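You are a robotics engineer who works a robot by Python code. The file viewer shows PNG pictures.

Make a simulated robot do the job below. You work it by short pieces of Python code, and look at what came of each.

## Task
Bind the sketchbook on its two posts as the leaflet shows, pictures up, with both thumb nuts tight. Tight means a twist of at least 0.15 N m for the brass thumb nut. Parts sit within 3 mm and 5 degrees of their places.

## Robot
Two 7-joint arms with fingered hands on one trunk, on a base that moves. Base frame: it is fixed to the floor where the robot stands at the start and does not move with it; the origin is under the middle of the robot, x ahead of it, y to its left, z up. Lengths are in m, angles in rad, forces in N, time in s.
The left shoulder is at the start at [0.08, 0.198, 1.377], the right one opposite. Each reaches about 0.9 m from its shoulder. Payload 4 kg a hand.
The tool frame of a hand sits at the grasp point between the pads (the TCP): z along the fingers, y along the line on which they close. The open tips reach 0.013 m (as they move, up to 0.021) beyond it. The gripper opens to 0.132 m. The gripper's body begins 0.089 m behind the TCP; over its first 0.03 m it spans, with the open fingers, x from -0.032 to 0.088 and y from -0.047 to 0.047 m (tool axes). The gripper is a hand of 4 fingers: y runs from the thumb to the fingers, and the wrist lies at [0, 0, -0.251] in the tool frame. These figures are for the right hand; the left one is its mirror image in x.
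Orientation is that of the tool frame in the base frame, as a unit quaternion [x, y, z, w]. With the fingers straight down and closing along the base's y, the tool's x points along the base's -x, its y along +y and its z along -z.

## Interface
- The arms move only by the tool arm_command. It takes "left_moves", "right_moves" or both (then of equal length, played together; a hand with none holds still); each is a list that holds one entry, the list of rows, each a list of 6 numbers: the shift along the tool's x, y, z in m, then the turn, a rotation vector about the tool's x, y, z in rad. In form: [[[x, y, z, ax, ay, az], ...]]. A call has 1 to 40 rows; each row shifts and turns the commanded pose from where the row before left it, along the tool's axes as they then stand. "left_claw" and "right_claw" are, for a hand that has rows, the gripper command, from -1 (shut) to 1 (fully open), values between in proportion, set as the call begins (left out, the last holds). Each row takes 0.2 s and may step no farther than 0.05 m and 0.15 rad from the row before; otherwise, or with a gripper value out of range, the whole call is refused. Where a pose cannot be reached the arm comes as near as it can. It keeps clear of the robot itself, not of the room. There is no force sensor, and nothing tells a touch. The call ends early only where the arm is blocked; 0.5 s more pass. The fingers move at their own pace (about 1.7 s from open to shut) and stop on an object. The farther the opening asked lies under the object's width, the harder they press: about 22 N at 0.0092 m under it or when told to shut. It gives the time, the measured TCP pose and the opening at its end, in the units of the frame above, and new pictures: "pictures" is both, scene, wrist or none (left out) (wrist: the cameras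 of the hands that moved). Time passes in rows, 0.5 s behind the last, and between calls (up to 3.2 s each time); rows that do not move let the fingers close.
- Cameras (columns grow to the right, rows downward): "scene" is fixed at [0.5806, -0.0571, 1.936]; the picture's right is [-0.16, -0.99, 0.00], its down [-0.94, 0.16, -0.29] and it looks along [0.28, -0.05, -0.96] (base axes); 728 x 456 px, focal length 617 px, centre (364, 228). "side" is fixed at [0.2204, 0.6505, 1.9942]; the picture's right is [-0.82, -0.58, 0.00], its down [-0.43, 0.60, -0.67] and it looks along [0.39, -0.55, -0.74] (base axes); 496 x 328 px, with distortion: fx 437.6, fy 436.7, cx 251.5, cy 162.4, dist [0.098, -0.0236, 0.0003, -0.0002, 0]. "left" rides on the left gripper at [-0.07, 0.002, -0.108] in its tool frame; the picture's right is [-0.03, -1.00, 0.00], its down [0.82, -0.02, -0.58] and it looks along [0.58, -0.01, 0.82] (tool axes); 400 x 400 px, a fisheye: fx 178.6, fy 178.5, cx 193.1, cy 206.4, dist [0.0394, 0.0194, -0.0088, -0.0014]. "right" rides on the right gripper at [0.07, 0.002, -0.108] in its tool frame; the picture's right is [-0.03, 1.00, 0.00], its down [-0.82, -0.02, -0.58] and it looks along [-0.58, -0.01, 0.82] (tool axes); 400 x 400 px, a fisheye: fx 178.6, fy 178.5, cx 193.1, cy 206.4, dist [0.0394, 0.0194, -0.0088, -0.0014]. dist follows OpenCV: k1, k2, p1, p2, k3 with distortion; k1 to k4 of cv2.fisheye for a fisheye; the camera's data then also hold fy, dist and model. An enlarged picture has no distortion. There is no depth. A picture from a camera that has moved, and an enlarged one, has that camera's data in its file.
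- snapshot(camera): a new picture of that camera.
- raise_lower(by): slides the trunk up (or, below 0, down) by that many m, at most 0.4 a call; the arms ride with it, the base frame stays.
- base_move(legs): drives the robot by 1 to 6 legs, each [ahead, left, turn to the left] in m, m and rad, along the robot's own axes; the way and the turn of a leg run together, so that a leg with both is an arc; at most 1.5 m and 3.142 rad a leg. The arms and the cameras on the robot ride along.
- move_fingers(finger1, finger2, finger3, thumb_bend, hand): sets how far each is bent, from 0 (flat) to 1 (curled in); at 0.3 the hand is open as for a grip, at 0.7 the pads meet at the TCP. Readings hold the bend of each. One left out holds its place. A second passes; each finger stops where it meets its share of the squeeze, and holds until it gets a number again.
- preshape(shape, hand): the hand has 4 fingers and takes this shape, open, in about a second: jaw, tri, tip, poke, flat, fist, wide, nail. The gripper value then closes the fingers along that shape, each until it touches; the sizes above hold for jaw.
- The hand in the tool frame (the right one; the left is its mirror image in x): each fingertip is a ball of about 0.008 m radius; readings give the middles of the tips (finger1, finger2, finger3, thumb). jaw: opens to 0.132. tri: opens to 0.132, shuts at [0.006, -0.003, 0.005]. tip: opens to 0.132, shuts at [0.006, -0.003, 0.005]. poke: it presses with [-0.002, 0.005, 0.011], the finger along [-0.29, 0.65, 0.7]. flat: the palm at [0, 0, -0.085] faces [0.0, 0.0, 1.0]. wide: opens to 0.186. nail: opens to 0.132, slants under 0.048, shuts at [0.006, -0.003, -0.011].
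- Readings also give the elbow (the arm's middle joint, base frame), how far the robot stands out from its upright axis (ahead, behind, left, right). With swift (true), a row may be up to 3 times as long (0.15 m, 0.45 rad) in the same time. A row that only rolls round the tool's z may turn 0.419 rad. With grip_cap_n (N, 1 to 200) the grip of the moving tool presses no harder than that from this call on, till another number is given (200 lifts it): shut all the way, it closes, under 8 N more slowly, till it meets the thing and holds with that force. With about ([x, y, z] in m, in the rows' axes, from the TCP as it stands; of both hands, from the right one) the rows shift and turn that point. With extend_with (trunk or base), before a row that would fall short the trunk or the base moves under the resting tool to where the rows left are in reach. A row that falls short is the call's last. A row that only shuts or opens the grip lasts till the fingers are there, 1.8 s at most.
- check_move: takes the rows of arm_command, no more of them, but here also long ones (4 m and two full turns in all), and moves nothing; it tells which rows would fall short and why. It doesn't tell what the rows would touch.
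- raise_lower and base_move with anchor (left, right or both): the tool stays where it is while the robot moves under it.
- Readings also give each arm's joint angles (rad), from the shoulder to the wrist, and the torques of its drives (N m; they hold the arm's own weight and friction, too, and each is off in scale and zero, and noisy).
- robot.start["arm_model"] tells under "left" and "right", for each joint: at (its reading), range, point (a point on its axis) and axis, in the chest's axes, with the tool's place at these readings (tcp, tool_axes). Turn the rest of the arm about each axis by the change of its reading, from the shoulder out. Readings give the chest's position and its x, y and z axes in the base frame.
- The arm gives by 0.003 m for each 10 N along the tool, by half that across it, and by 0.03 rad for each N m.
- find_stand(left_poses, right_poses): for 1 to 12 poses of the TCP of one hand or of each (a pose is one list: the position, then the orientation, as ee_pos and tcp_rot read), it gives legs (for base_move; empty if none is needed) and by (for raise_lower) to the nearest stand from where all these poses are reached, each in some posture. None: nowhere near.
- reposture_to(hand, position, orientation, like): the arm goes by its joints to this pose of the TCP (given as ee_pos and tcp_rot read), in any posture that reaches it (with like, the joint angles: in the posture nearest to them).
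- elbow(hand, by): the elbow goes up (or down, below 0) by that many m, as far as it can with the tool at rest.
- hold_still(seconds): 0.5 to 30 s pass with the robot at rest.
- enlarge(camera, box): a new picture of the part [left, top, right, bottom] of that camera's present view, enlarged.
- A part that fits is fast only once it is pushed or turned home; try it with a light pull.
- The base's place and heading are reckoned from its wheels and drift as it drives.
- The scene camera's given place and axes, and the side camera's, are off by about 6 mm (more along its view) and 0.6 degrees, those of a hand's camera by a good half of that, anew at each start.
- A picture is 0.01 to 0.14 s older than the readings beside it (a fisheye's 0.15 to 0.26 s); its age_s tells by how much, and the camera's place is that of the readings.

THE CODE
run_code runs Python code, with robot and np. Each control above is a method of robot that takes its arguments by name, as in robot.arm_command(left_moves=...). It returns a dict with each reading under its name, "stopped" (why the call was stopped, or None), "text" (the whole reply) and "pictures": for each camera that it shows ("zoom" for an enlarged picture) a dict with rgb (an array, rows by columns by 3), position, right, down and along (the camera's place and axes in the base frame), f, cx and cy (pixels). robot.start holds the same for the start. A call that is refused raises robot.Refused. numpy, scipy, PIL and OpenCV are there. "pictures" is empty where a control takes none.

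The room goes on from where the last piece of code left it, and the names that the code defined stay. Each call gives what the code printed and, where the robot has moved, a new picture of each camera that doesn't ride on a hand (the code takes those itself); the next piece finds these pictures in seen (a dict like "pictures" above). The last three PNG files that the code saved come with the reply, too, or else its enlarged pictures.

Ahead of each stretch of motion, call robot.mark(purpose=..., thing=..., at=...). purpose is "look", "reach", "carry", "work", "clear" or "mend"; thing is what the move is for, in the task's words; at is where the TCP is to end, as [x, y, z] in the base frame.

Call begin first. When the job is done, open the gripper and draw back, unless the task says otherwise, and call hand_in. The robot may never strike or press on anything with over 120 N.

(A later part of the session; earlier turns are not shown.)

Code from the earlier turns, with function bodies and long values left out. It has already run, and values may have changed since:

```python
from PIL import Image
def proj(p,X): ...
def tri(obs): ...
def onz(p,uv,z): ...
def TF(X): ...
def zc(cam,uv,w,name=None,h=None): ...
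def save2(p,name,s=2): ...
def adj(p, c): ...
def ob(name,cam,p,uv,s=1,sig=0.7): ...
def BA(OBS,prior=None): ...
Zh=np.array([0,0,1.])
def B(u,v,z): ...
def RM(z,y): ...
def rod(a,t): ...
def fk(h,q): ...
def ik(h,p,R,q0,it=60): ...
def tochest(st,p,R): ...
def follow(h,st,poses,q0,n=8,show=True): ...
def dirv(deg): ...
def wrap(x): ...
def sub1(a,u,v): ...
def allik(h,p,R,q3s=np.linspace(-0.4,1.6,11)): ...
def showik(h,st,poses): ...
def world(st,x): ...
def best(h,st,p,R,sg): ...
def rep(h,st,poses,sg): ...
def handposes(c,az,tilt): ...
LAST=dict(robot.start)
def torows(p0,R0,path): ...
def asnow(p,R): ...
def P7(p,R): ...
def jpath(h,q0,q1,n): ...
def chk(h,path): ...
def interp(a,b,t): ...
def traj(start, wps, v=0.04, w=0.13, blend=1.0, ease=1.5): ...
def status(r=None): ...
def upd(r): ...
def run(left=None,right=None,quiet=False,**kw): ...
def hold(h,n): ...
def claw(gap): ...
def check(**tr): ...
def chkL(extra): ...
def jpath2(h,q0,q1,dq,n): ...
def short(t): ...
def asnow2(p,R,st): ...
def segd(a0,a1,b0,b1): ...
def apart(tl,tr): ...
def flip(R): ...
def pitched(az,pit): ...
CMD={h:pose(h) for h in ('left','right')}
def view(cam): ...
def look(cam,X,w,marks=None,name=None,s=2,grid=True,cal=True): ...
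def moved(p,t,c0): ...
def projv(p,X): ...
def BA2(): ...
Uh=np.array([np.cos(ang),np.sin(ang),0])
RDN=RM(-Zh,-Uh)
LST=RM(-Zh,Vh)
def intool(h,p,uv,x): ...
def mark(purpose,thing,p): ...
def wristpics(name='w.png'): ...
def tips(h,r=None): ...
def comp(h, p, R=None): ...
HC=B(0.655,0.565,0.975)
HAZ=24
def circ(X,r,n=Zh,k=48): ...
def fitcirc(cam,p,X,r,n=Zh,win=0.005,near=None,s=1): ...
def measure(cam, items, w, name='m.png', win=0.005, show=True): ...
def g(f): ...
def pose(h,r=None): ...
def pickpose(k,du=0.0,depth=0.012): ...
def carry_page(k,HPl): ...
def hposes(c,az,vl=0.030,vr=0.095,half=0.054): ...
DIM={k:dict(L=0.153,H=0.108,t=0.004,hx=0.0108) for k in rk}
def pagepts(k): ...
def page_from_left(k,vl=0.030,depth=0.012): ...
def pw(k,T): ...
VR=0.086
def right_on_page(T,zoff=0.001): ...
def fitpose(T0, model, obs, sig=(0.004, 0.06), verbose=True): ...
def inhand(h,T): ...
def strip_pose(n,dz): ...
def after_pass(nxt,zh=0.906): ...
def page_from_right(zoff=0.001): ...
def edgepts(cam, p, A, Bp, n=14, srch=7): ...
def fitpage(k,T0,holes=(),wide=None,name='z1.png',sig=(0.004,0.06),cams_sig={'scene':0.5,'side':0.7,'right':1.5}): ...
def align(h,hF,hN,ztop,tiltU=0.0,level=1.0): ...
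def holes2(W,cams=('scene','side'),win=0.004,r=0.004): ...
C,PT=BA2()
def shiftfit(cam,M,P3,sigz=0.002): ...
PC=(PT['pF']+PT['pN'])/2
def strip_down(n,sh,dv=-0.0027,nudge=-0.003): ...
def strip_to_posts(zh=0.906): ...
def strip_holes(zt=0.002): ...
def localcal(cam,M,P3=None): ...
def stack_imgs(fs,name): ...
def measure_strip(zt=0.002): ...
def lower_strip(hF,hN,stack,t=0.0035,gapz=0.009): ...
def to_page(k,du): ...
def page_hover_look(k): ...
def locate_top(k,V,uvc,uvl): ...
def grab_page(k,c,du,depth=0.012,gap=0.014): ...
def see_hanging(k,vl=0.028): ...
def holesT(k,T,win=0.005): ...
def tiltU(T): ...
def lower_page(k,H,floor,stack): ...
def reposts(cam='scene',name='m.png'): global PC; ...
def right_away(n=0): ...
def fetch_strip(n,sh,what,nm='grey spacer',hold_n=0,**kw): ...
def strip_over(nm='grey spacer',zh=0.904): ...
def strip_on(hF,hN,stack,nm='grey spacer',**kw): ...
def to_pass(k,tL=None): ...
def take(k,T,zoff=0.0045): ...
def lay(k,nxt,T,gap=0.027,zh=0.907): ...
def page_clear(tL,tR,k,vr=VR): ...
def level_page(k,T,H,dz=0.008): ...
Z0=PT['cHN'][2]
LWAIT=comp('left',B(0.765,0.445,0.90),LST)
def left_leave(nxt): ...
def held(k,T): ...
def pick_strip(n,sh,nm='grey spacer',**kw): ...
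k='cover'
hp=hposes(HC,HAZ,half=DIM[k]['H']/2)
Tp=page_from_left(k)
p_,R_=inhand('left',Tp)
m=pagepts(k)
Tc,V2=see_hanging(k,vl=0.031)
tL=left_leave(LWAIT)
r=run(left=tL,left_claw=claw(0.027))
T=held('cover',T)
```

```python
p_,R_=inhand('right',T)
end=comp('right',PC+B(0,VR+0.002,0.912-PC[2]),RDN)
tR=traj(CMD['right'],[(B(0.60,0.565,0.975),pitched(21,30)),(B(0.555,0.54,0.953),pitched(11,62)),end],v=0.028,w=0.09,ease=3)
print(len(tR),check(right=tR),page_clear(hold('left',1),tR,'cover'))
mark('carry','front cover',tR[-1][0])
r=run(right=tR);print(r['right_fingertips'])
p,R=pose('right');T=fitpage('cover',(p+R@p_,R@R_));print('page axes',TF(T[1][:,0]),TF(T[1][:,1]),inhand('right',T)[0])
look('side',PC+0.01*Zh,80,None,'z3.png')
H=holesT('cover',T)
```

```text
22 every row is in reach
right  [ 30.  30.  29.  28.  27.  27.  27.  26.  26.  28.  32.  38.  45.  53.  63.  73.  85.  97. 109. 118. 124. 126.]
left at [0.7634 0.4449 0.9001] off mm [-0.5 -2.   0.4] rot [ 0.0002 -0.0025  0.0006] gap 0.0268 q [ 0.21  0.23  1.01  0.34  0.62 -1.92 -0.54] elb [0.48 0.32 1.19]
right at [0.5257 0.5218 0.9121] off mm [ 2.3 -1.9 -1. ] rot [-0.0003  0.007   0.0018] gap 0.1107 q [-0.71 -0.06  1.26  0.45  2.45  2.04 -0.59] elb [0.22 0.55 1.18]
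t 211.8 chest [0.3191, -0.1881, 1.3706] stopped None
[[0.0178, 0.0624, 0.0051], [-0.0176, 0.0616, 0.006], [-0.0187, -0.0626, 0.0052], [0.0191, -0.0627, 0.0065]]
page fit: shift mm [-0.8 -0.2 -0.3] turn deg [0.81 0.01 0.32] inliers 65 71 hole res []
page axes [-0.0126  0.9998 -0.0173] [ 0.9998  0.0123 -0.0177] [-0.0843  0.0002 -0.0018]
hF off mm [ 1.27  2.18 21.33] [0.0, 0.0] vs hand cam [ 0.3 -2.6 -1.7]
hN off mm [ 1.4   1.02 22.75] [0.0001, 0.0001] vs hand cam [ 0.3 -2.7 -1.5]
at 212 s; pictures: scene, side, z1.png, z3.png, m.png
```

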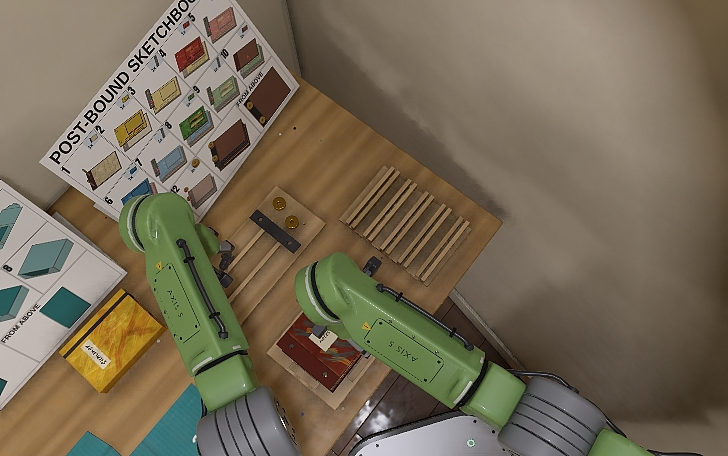

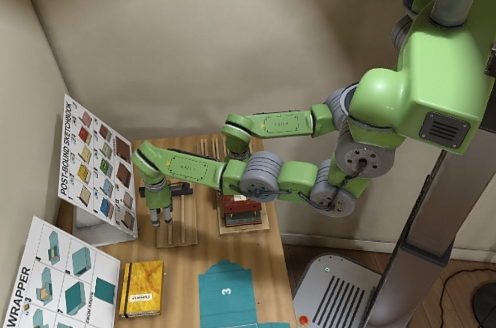

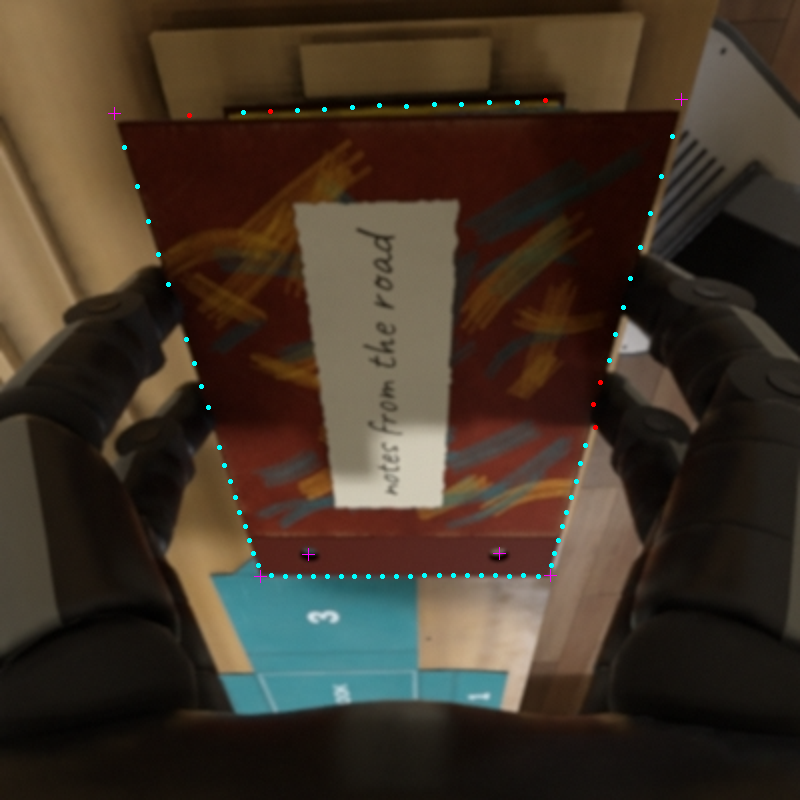

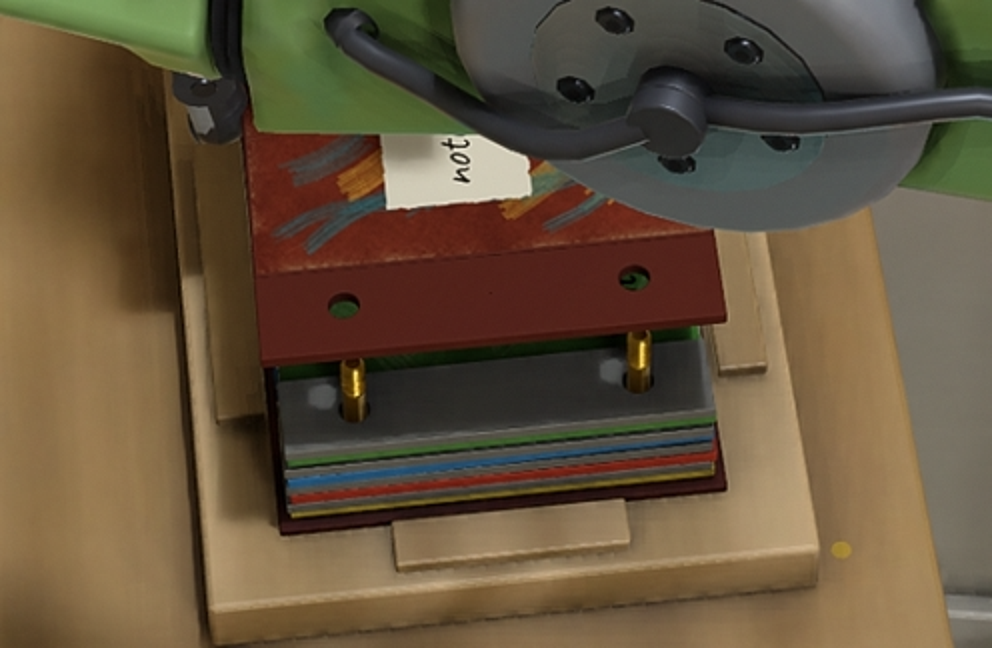

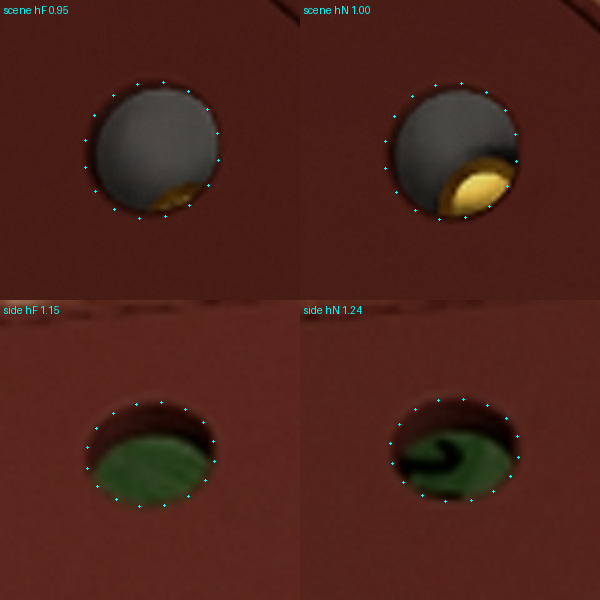

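```python
T,H=level_page('cover',T,H);print([TF(t).round(4) for t in tips('right')])
```

```text
left at [0.7634 0.4449 0.9   ] off mm [-0.5 -2.   0.3] rot [ 0.0002 -0.0025  0.0006] gap 0.0268 q [ 0.21  0.23  1.01  0.34  0.62 -1.92 -0.54] elb [0.48 0.32 1.19]
right at [0.526  0.5208 0.8982] off mm [ 2.5 -1.2 -2.4] rot [-0.004   0.0084  0.    ] gap 0.1107 q [-0.72 -0.07  1.24  0.47  2.46  1.99 -0.56] elb [0.21 0.54 1.17]
t 213.1 chest [0.3191, -0.1881, 1.3706] stopped None
[[0.0178, 0.0624, 0.0051], [-0.0176, 0.0616, 0.006], [-0.0187, -0.0626, 0.0052], [0.0191, -0.0627, 0.0065]]
page fit: shift mm [ 0.4  0.1 -0.1] turn deg [-0.4  -0.03 -0.07] inliers 70 72 hole res []
page axes [0.0044 1.     0.0018] [ 1.     -0.0044 -0.0077] [-0.0842 -0.0002 -0.0017]
hF off mm [-0.    0.84  7.17] [0.0, 0.0] vs hand cam [-0.2 -2.4 -0.6]
hN off mm [0.14 0.88 7.54] [0.0, 0.0] vs hand cam [-0.1 -2.6 -0.7]
[array([0.4638, 0.5393, 0.893 ]), array([0.4644, 0.5039, 0.8911]), array([0.5885, 0.5018, 0.8931]), array([0.5889, 0.5396, 0.8929])]
at 213 s; pictures: scene, side, z1.png, m.png
```

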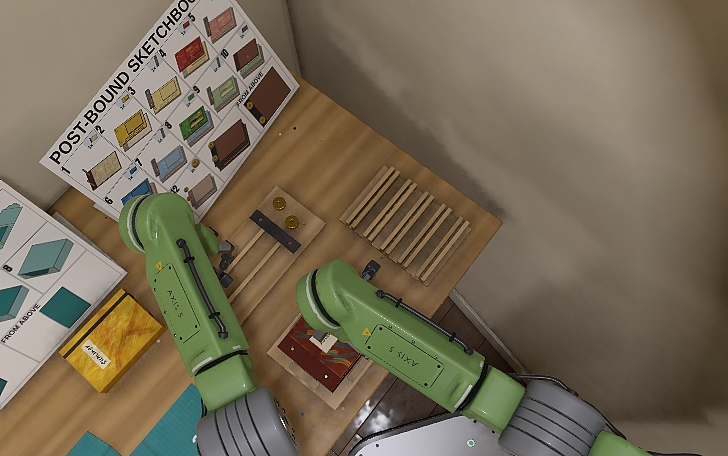

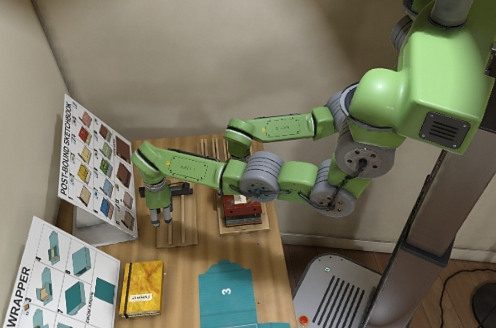

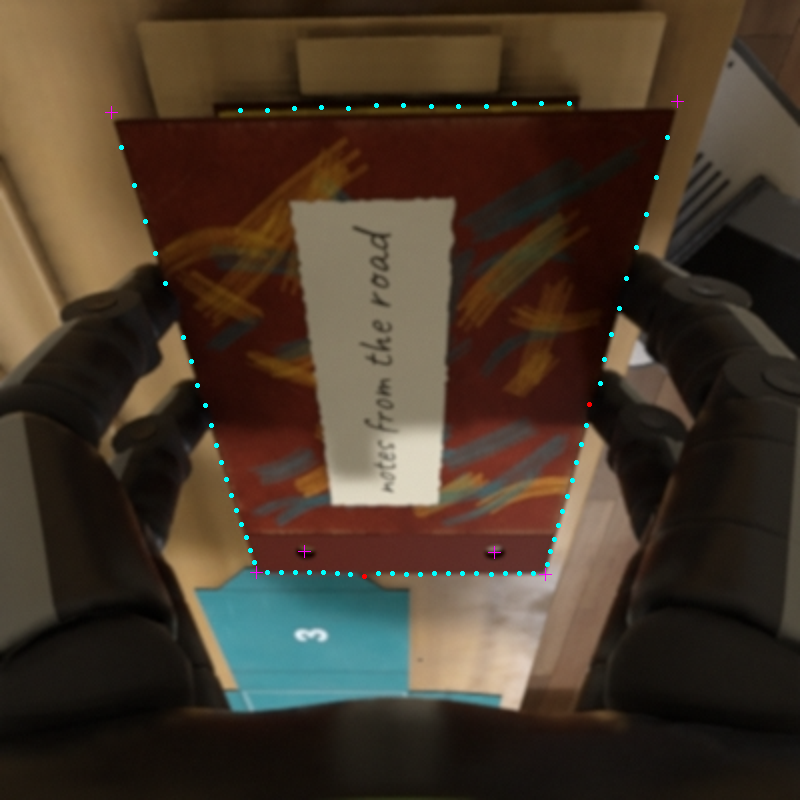

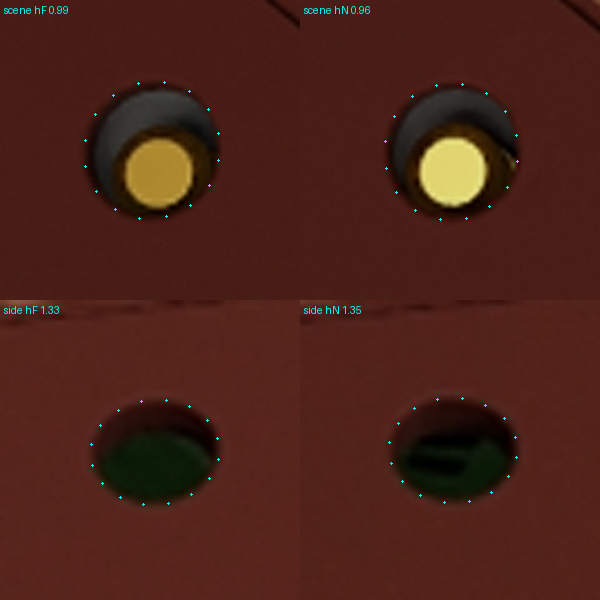

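```python
lower_page('cover',H,Z0+0.019,Z0+0.032)
```

```text
down 0.018115774007792962 left to fall 0.0027259465335365274
left at [0.7634 0.4449 0.9001] off mm [-0.5 -2.   0.4] rot [ 0.0002 -0.0025  0.0006] gap 0.0268 q [ 0.21  0.23  1.01  0.34  0.62 -1.92 -0.54] elb [0.48 0.32 1.19]
right at [0.5238 0.5198 0.8804] off mm [ 0.4 -1.4 -0.2] rot [-0.0032  0.0095 -0.0006] gap 0.1106 q [-0.73 -0.08  1.18  0.49  2.49  1.92 -0.52] elb [0.21 0.54 1.16]
t 214.4 chest [0.319, -0.1881, 1.3706] stopped None
[[0.0178, 0.0624, 0.0051], [-0.0188, 0.0611, 0.0065], [-0.0187, -0.0626, 0.0052], [0.0191, -0.0627, 0.0065]]
at 214 s; pictures: scene, side, z3.png, z1.png
```

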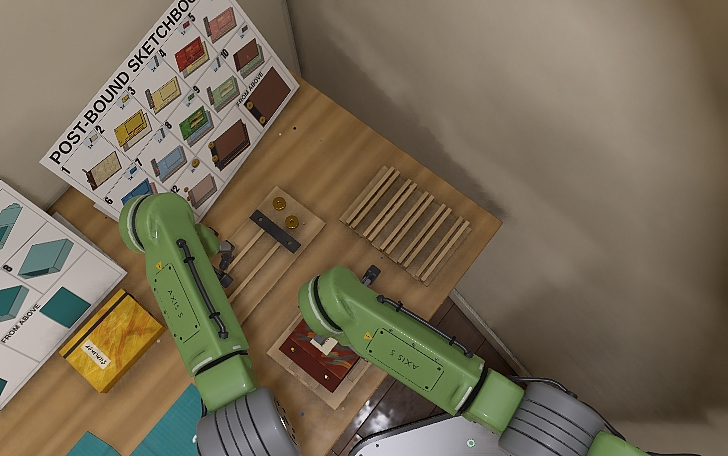

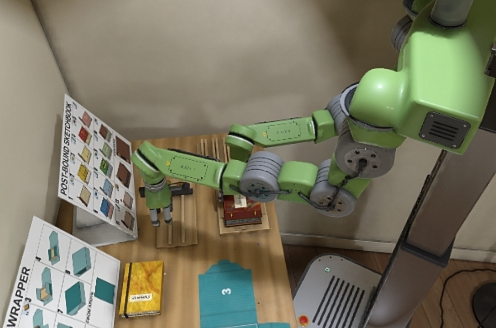

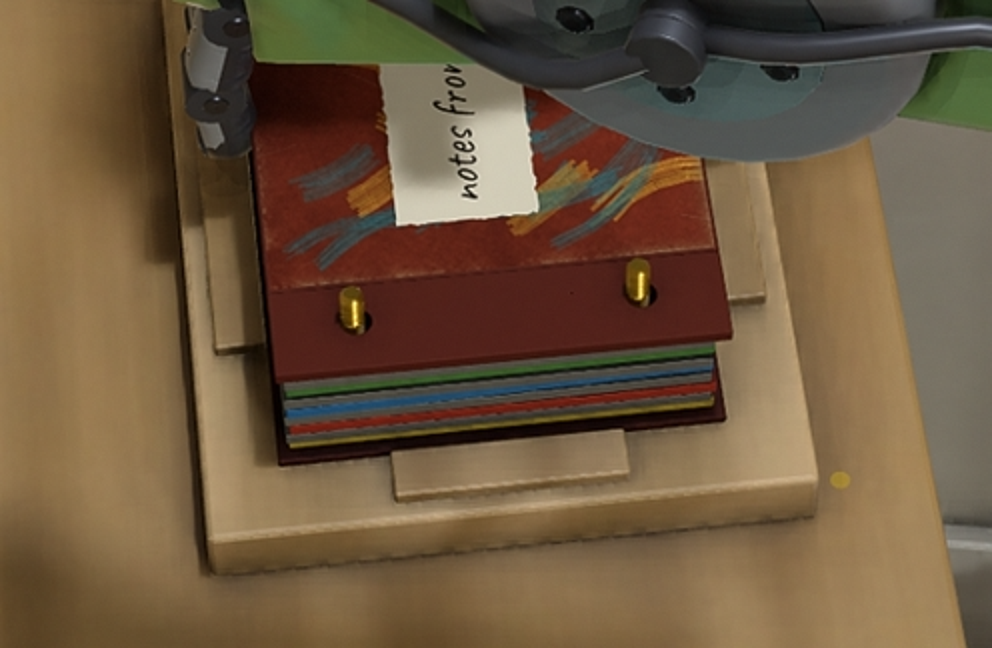

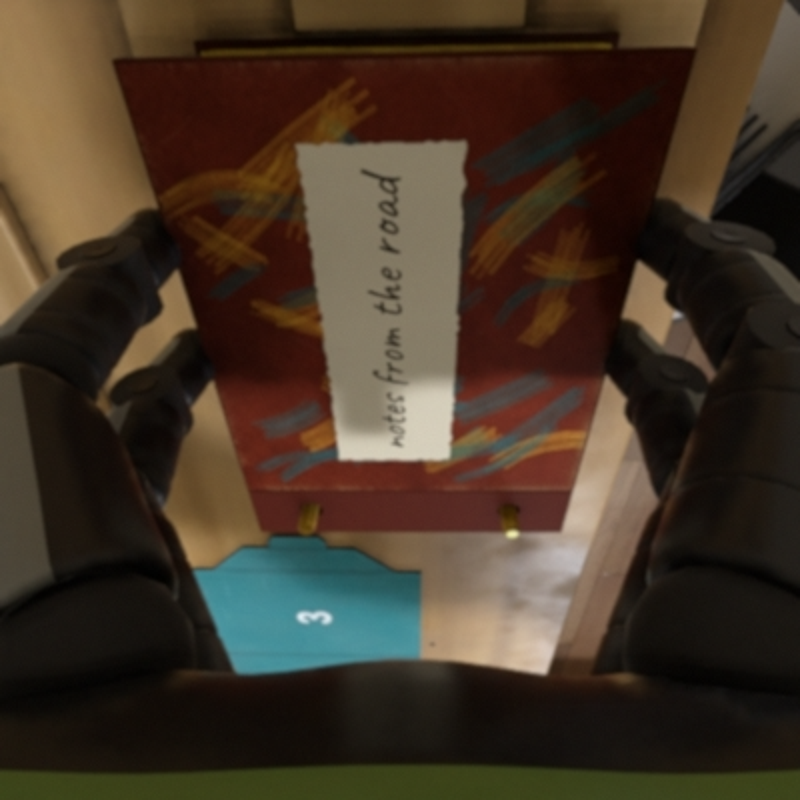

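```python
mark('clear','front cover',pose('right')[0])
r=run(right=hold('right',1),right_claw=1.0)
reposts()
look('side',PC-0.02*Zh,80,None,'z3.png')
wp=view('left');Image.fromarray(wp['rgb']).resize((800,800),Image.BICUBIC).save('z1.png')
look('left',B(0.58,0.50,0.858),140,None,'z2.png')
```

```text
left at [0.7633 0.4449 0.9001] off mm [-0.7 -2.   0.4] rot [ 0.0002 -0.0025  0.0006] gap 0.0268 q [ 0.21  0.24  1.01  0.34  0.62 -1.92 -0.54] elb [0.48 0.32 1.19]
right at [0.5239 0.5198 0.8807] off mm [ 0.5 -1.5  0.1] rot [-0.0014  0.0087 -0.0006] gap 0.1316 q [-0.73 -0.08  1.18  0.49  2.49  1.92 -0.53] elb [0.21 0.54 1.16]
t 215.7 chest [0.3189, -0.1882, 1.3706] stopped None
pF moved [-0.02 -0.07  0.  ]
pN moved [-0.02 -0.1   0.  ]
at 216 s; pictures: scene, side, z3.png, z1.png, z2.png
```

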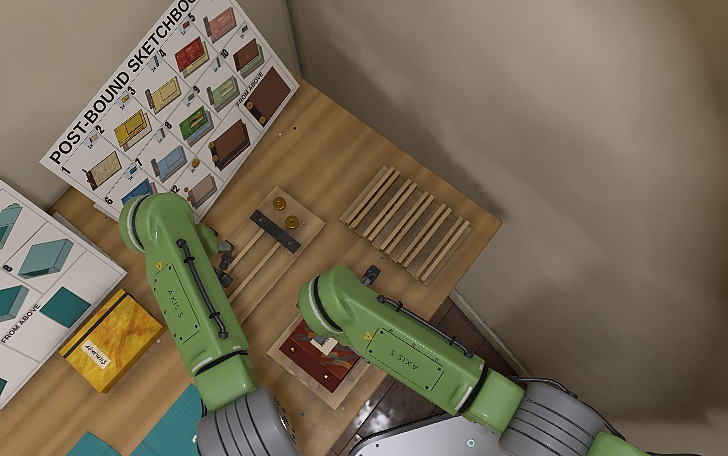

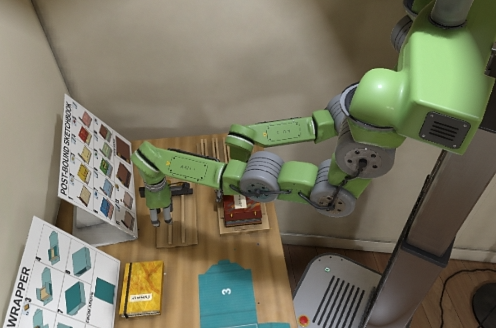

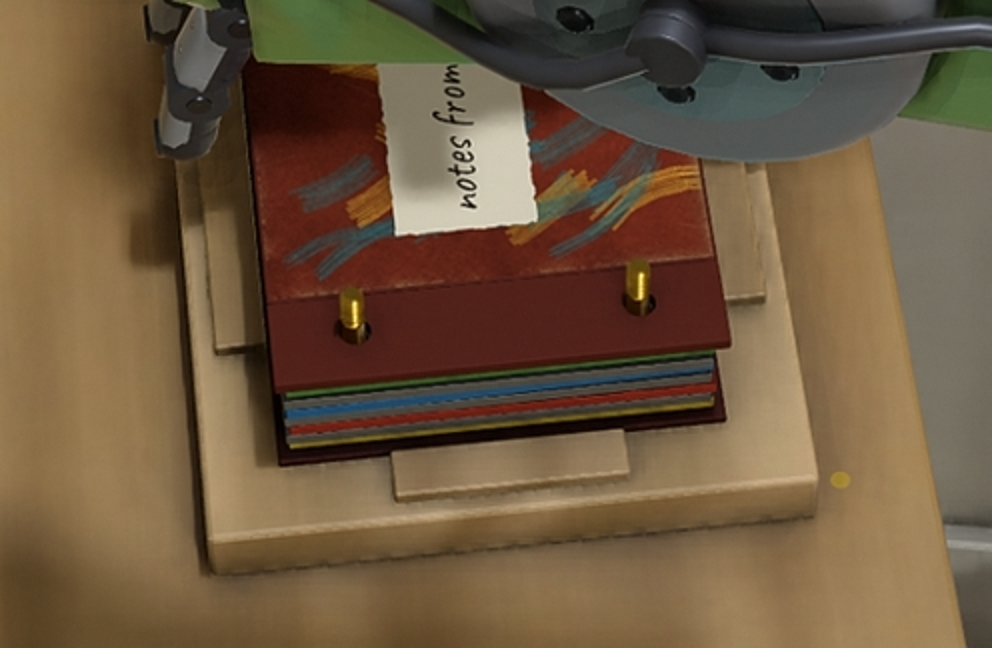

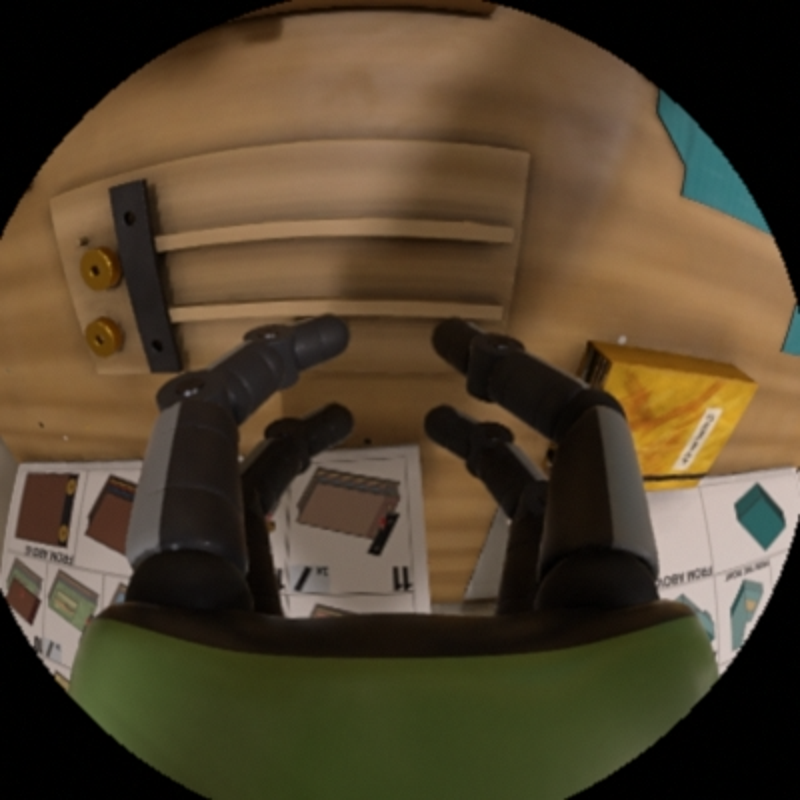

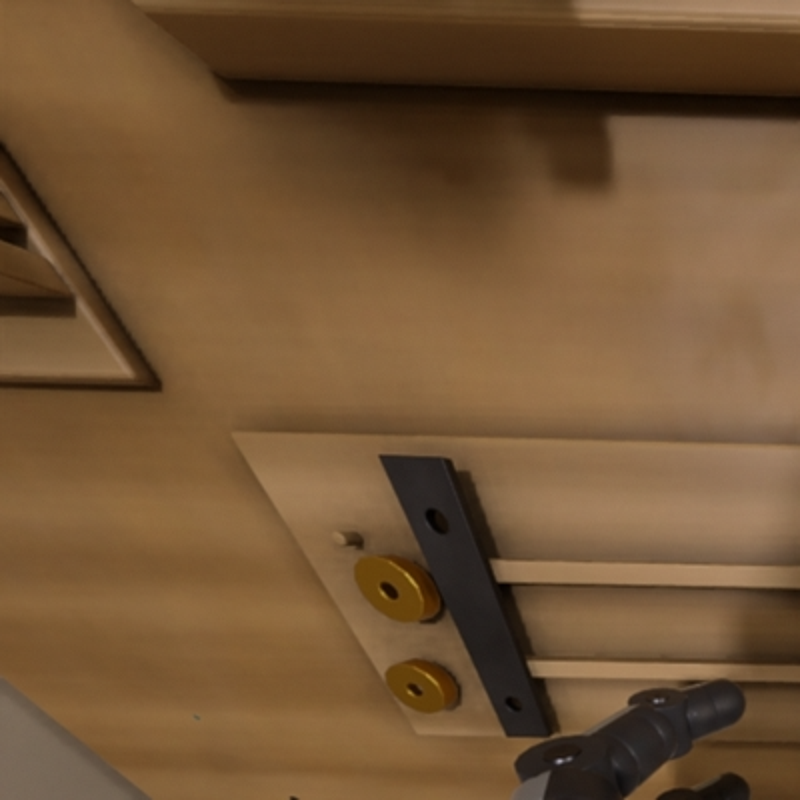

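```python
print({n:TF(PT[n]).round(4) for n in ['kN','kF','nN','nF']})
Ms=measure('scene',{'kN':(PT['kN']+B(0,0.002,0),0.004),'kF':(PT['kF']+B(0,0.002,0),0.004),'nN':(PT['nN'],0.0033),'nF':(PT['nF'],0.0033)},50,'m.png',win=0.005)
for n in Ms: print(n,TF(onz(adj(Ms[n][0],C['scene']),Ms[n][1],PT[n][2])).round(4))
look('scene',(PT['nN']+PT['kF'])/2,120,None,'z1.png')
```

```text
{'kN': array([0.6985, 0.5734, 0.8407]), 'kF': array([0.7706, 0.5732, 0.8407]), 'nN': array([0.7219, 0.6101, 0.8389]), 'nF': array([0.7644, 0.6235, 0.8388])}
kN [0.6982 0.5762 0.8407]
kF [0.7702 0.5773 0.8407]
nN [0.722  0.61   0.8389]
nF [0.7644 0.6231 0.8388]
at 216 s; pictures: m.png, z1.png
```

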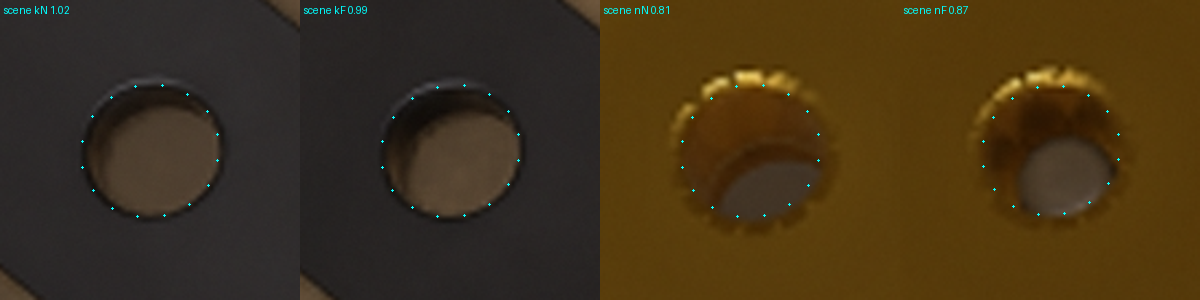

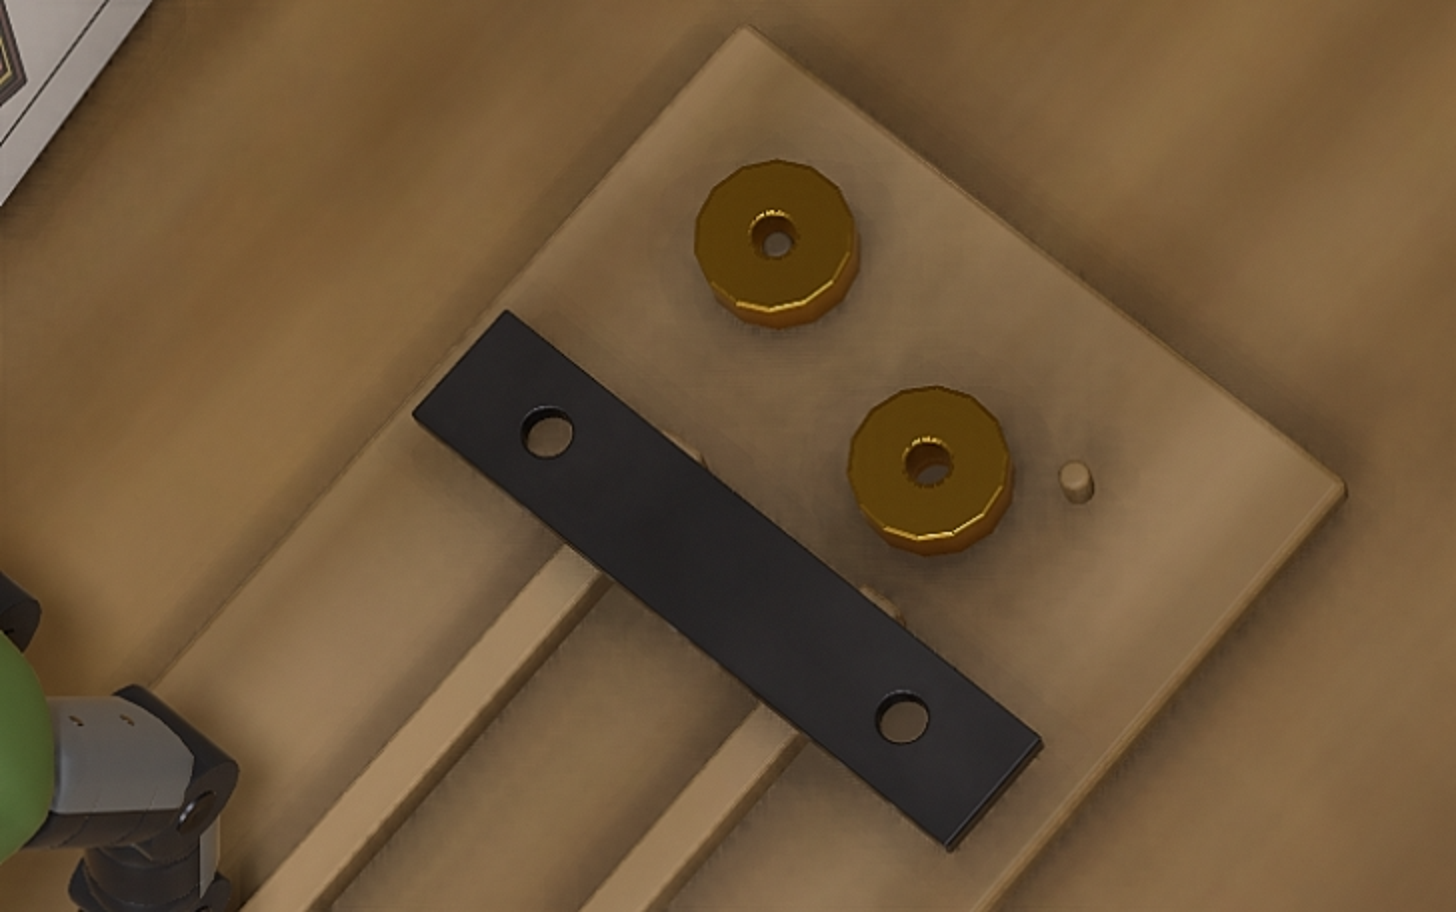

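```python
for n in ('kN','kF'): PT[n]=onz(adj(Ms[n][0],C['scene']),Ms[n][1],PT[n][2])
GO=0.024
dk=PT['kF']-PT['kN'];yaw=np.arctan2(np.cross(Uh,dk)[2],Uh@dk);print('yaw',np.degrees(yaw))
LK=rod(Zh,yaw)@LST
ck=(PT['kF']+PT['kN'])/2+GO*dk/np.linalg.norm(dk)
tR=right_away(0)
end=comp('left',ck+0.04*Zh,LK)
tL=traj(CMD['left'],[end],v=0.03,ease=2);tL=hold('left',len(tR)-len(tL))+tL
print(len(tR),check(left=tL,right=tR),apart(tL,tR).round(2))
print(check(left=tL+traj(end,[(end[0]-0.04*Zh,end[1])],v=0.01)))
print(LAST.keys())
```

```text
yaw -0.84561334552374
15 every row is in reach
left  [0.25 0.25 0.26 0.27 0.28 0.28 0.29 0.31 0.32 0.33 0.34 0.35 0.36 0.38 0.38]
every row is in reach
left 
dict_keys(['stopped', 'text', 'clock', 'left_ee_pos', 'left_tcp_rot', 'left_finger_gap', 'left_shape', 'left_bend', 'left_fingertips', 'left_joint angles', 'left_joint torques', 'left_elbow', 'right_ee_pos', 'right_tcp_rot', 'right_finger_gap', 'right_shape', 'right_bend', 'right_fingertips', 'right_joint angles', 'right_joint torques', 'right_elbow', 'trunk travel left (down, up)', 'robot x, y, heading', 'stands out', 'chest position', 'chest axes', 'pictures', 'arm_model', "left joints allow a turn about the tool's z of", "right joints allow a turn about the tool's z of"])
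at 216 s; pictures: scene, side
```

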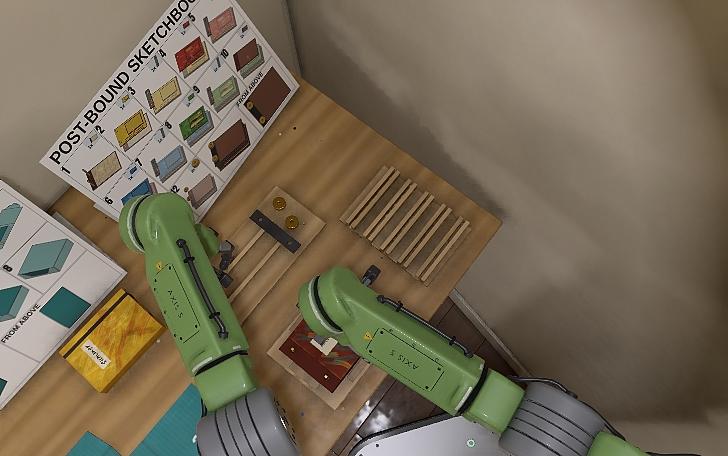

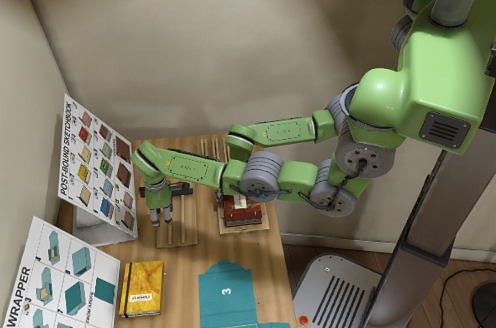

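```python
mark('reach','black strip',tL[-1][0])
r=run(left=tL,right=tR)
M=measure('left',{n:(PT[n],0.004) for n in ['kN','kF']},50,'m.png',win=0.006); sh=shiftfit('left',M,PT)
look('left',pose('left')[0]+B(-0.015,0,-0.02),200,None,'z1.png')
mk={}
for i,n in enumerate(['y','r','b','g']):
    mk[n]=PC+B(-0.054,0.1422,0);mk[n][2]=Z0+0.004+0.008*i
mk['c']=PC+B(-0.057,0.146,0);mk['c'][2]=Z0+0.036
mk['k']=PC+B(-0.057,0.146,0);mk['k'][2]=Z0
Vs=look('right',mk['r']+B(0,-0.01,0.005),66,mk,'z2.png')
```

```text
left at [0.7596 0.5783 0.8796] off mm [ 0.7 -0.8 -0.7] rot [-0.0018  0.0031 -0.0002] gap 0.0268 q [-0.    0.72  0.47  0.24  0.52 -1.71 -0.44] elb [0.52 0.4  1.21]
right at [0.3751 0.5725 0.9495] off mm [ 0.1 -2.5 -0.5] rot [ 0.0008 -0.001  -0.0044] gap 0.1316 q [-0.93 -0.91  0.32  1.75  0.7   0.7   2.17] elb [-0.13  0.62  1.11]
t 219.9 chest [0.3186, -0.19, 1.3682] stopped None
shift mm [-0.68  0.88  2.02] res [ 0.5  0.1 -0.5 -0.1  1. ]
at 220 s; pictures: scene, side, m.png, z1.png, z2.png
```

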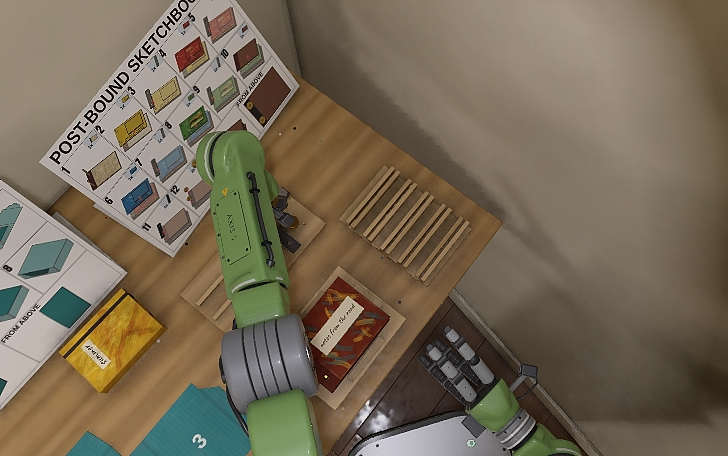

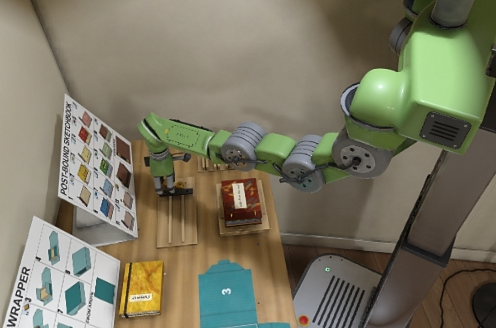

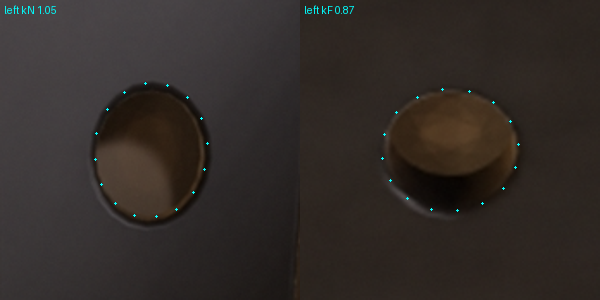

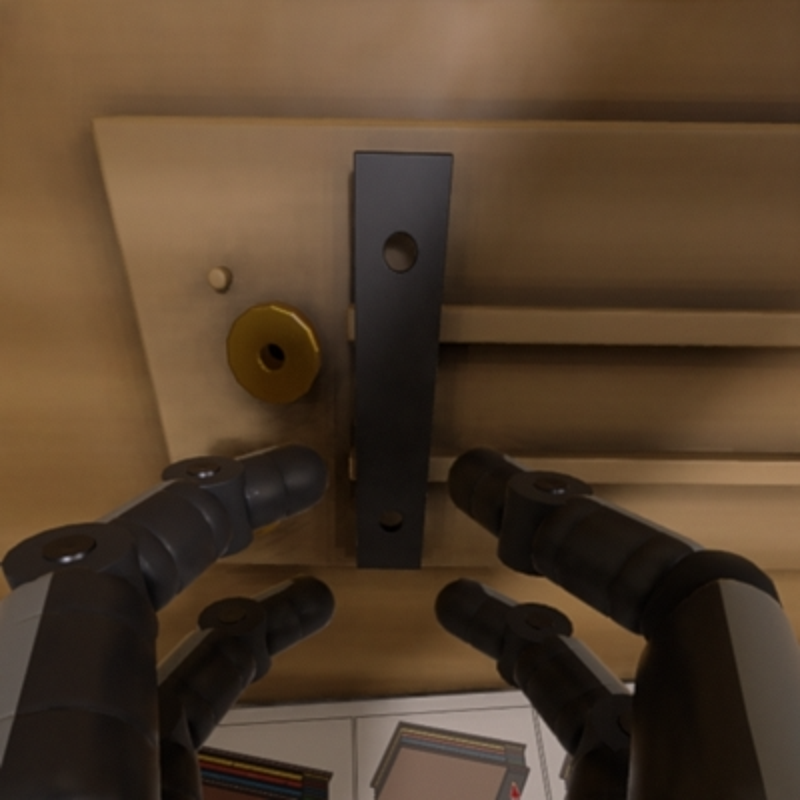

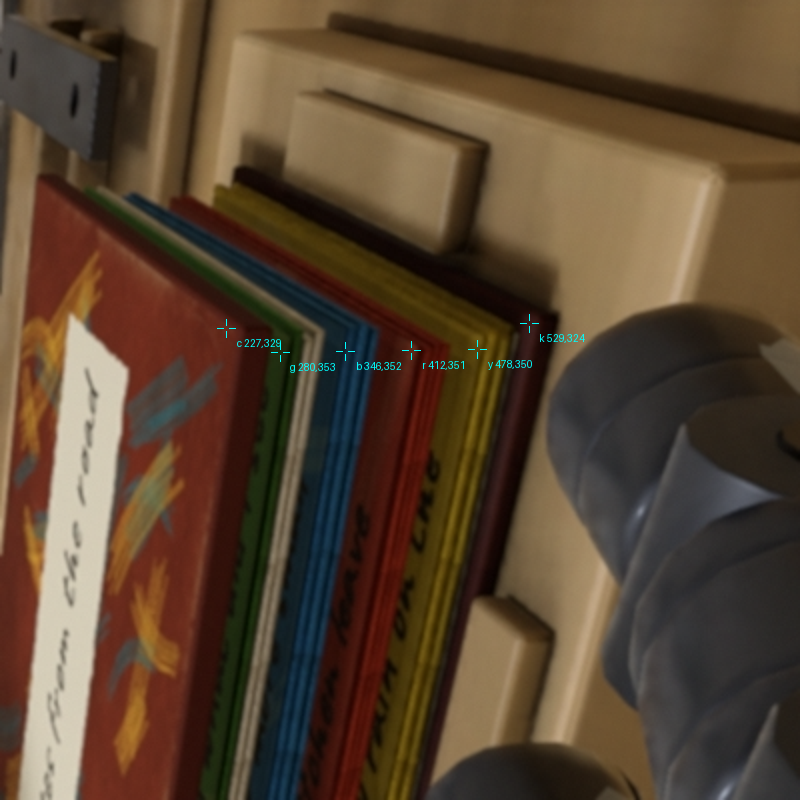

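```python
sh2=sh.copy();sh2[2]=0.0005
g=comp('left',ck+sh2+B(0,-0.001,0.0022),LK)
tL=traj(CMD['left'],[(g[0]+0.014*Zh,g[1],0.012),(g[0],g[1],0.005)],ease=1)
mark('reach','black strip',tL[-1][0])
run(left=tL,quiet=True)
Va=look('left',pose('left')[0]+B(-0.015,0,0),170,None,s=1)
mark('carry','black strip',pose('left')[0]+0.012*Zh)
r=run(left=hold('left',1),left_claw=-1.0,grip_cap_n=8,quiet=True);print(TF(pose('left')[0]),r['left_finger_gap'],r['left_fingertips'],r['left_bend'])
Vb=look('left',pose('left')[0]+B(-0.015,0,0),170,None,s=1)
assert 0.017<r['left_finger_gap']<0.023
r=run(left=traj(CMD['left'],[(CMD['left'][0]+0.012*Zh,CMD['left'][1])],v=0.006,ease=1));print(r['left_finger_gap'],r['left_joint torques'])
Vc=look('left',pose('left')[0]+B(-0.015,0,0),170,None,s=1)
Image.fromarray(np.hstack([Va['rgb'],Vb['rgb'],Vc['rgb']])).save('z1.png')
```

```text
[0.7586 0.5764 0.844 ] 0.0193 [[-0.0173, 0.0161, 0.0054], [0.0188, 0.0161, 0.0051], [0.0179, -0.0166, 0.0051], [-0.0175, -0.0173, 0.0052]] [0.65, 0.65, 0.65, 0.64]
left at [0.7581 0.5758 0.857 ] off mm [ 1.2 -2.   0.9] rot [-0.0025  0.005  -0.001 ] gap 0.0193 q [-0.    0.79  0.3   0.26  0.48 -1.62 -0.48] elb [0.52 0.4  1.21]
right at [0.375  0.5727 0.9494] off mm [-0.  -2.3 -0.6] rot [ 0.0008 -0.001  -0.0044] gap 0.1316 q [-0.93 -0.88  0.29  1.74  0.68  0.7   2.18] elb [-0.13  0.62  1.11]
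t 223.5 chest [0.3185, -0.1895, 1.3728] stopped None
0.0193 [0.19, 18.49, 11.04, 6.2, -0.02, -0.05, 0.01]
at 224 s; pictures: scene, side, z1.png
```

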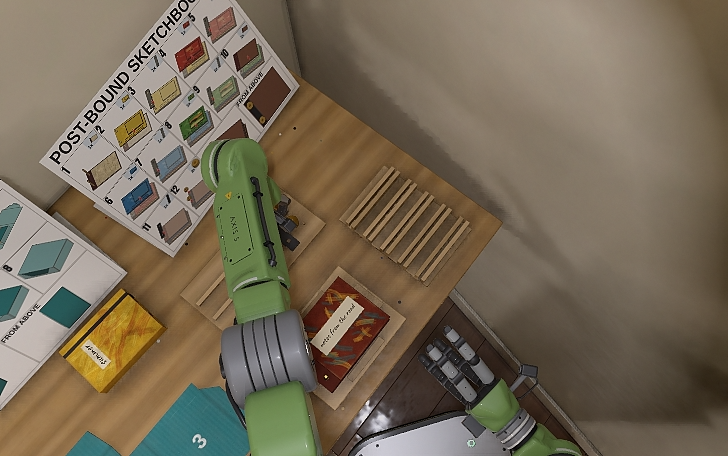

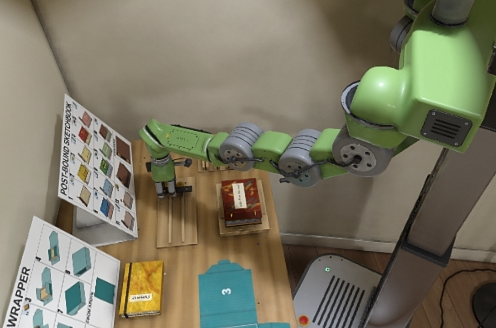

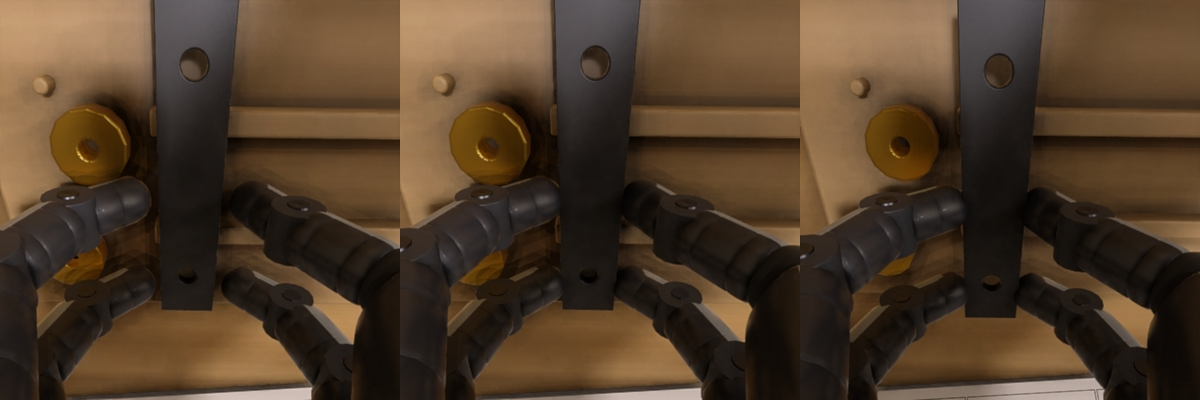

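```python
def strip_holes(zt=0.002):
    p,R=pose('left');return {'hN':p+R@np.array([-0.036-GO,0,zt]),'hF':p+R@np.array([0.036-GO,0,zt])}
p0,R0=CMD['left'];end=comp('left',PC+B(GO+0.0025,0,0.905-PC[2]),LST);u,v,z=TF(p0)
tL=traj(CMD['left'],[(B(u-0.015,v-0.005,0.885),R0,0.02),(B(0.655,(v+2*0.436)/3,0.917),LST),end],v=0.035,ease=2);print(check(left=tL))
mark('carry','black strip',tL[-1][0]);r=run(left=tL);print(r['left_finger_gap'])
hF,hN=measure_strip()
look('right',PC+0.005*Zh,50,None,'z2.png');
```

```text
every row is in reach
left 
left at [0.551  0.4344 0.9045] off mm [ 0.4 -0.8  0.4] rot [-0.0026  0.0049 -0.006 ] gap 0.0193 q [-0.02 -0.75  1.43  1.05  0.74 -2.14 -0.18] elb [0.3  0.25 1.14]
right at [0.3758 0.5725 0.9504] off mm [ 0.8 -2.5  0.4] rot [ 0.0028  0.0002 -0.0081] gap 0.1316 q [-0.94 -0.88  0.29  1.74  0.68  0.71  2.18] elb [-0.12  0.62  1.11]
t 226.3 chest [0.3171, -0.1904, 1.3747] stopped None
0.0193
local cal [-0.1 -0.7 -0.7  0.5 -1.1  1.1] res [ 0.5 -0.3 -0.4  0.2 -0.  -0. ]
hN off [ 0.32  1.37 10.63] 0.0003 hF off [0.31 1.58 9.84] | by pose [ 1.7  1.5 11. ]
at 226 s; pictures: scene, side, m.png, z2.png
```

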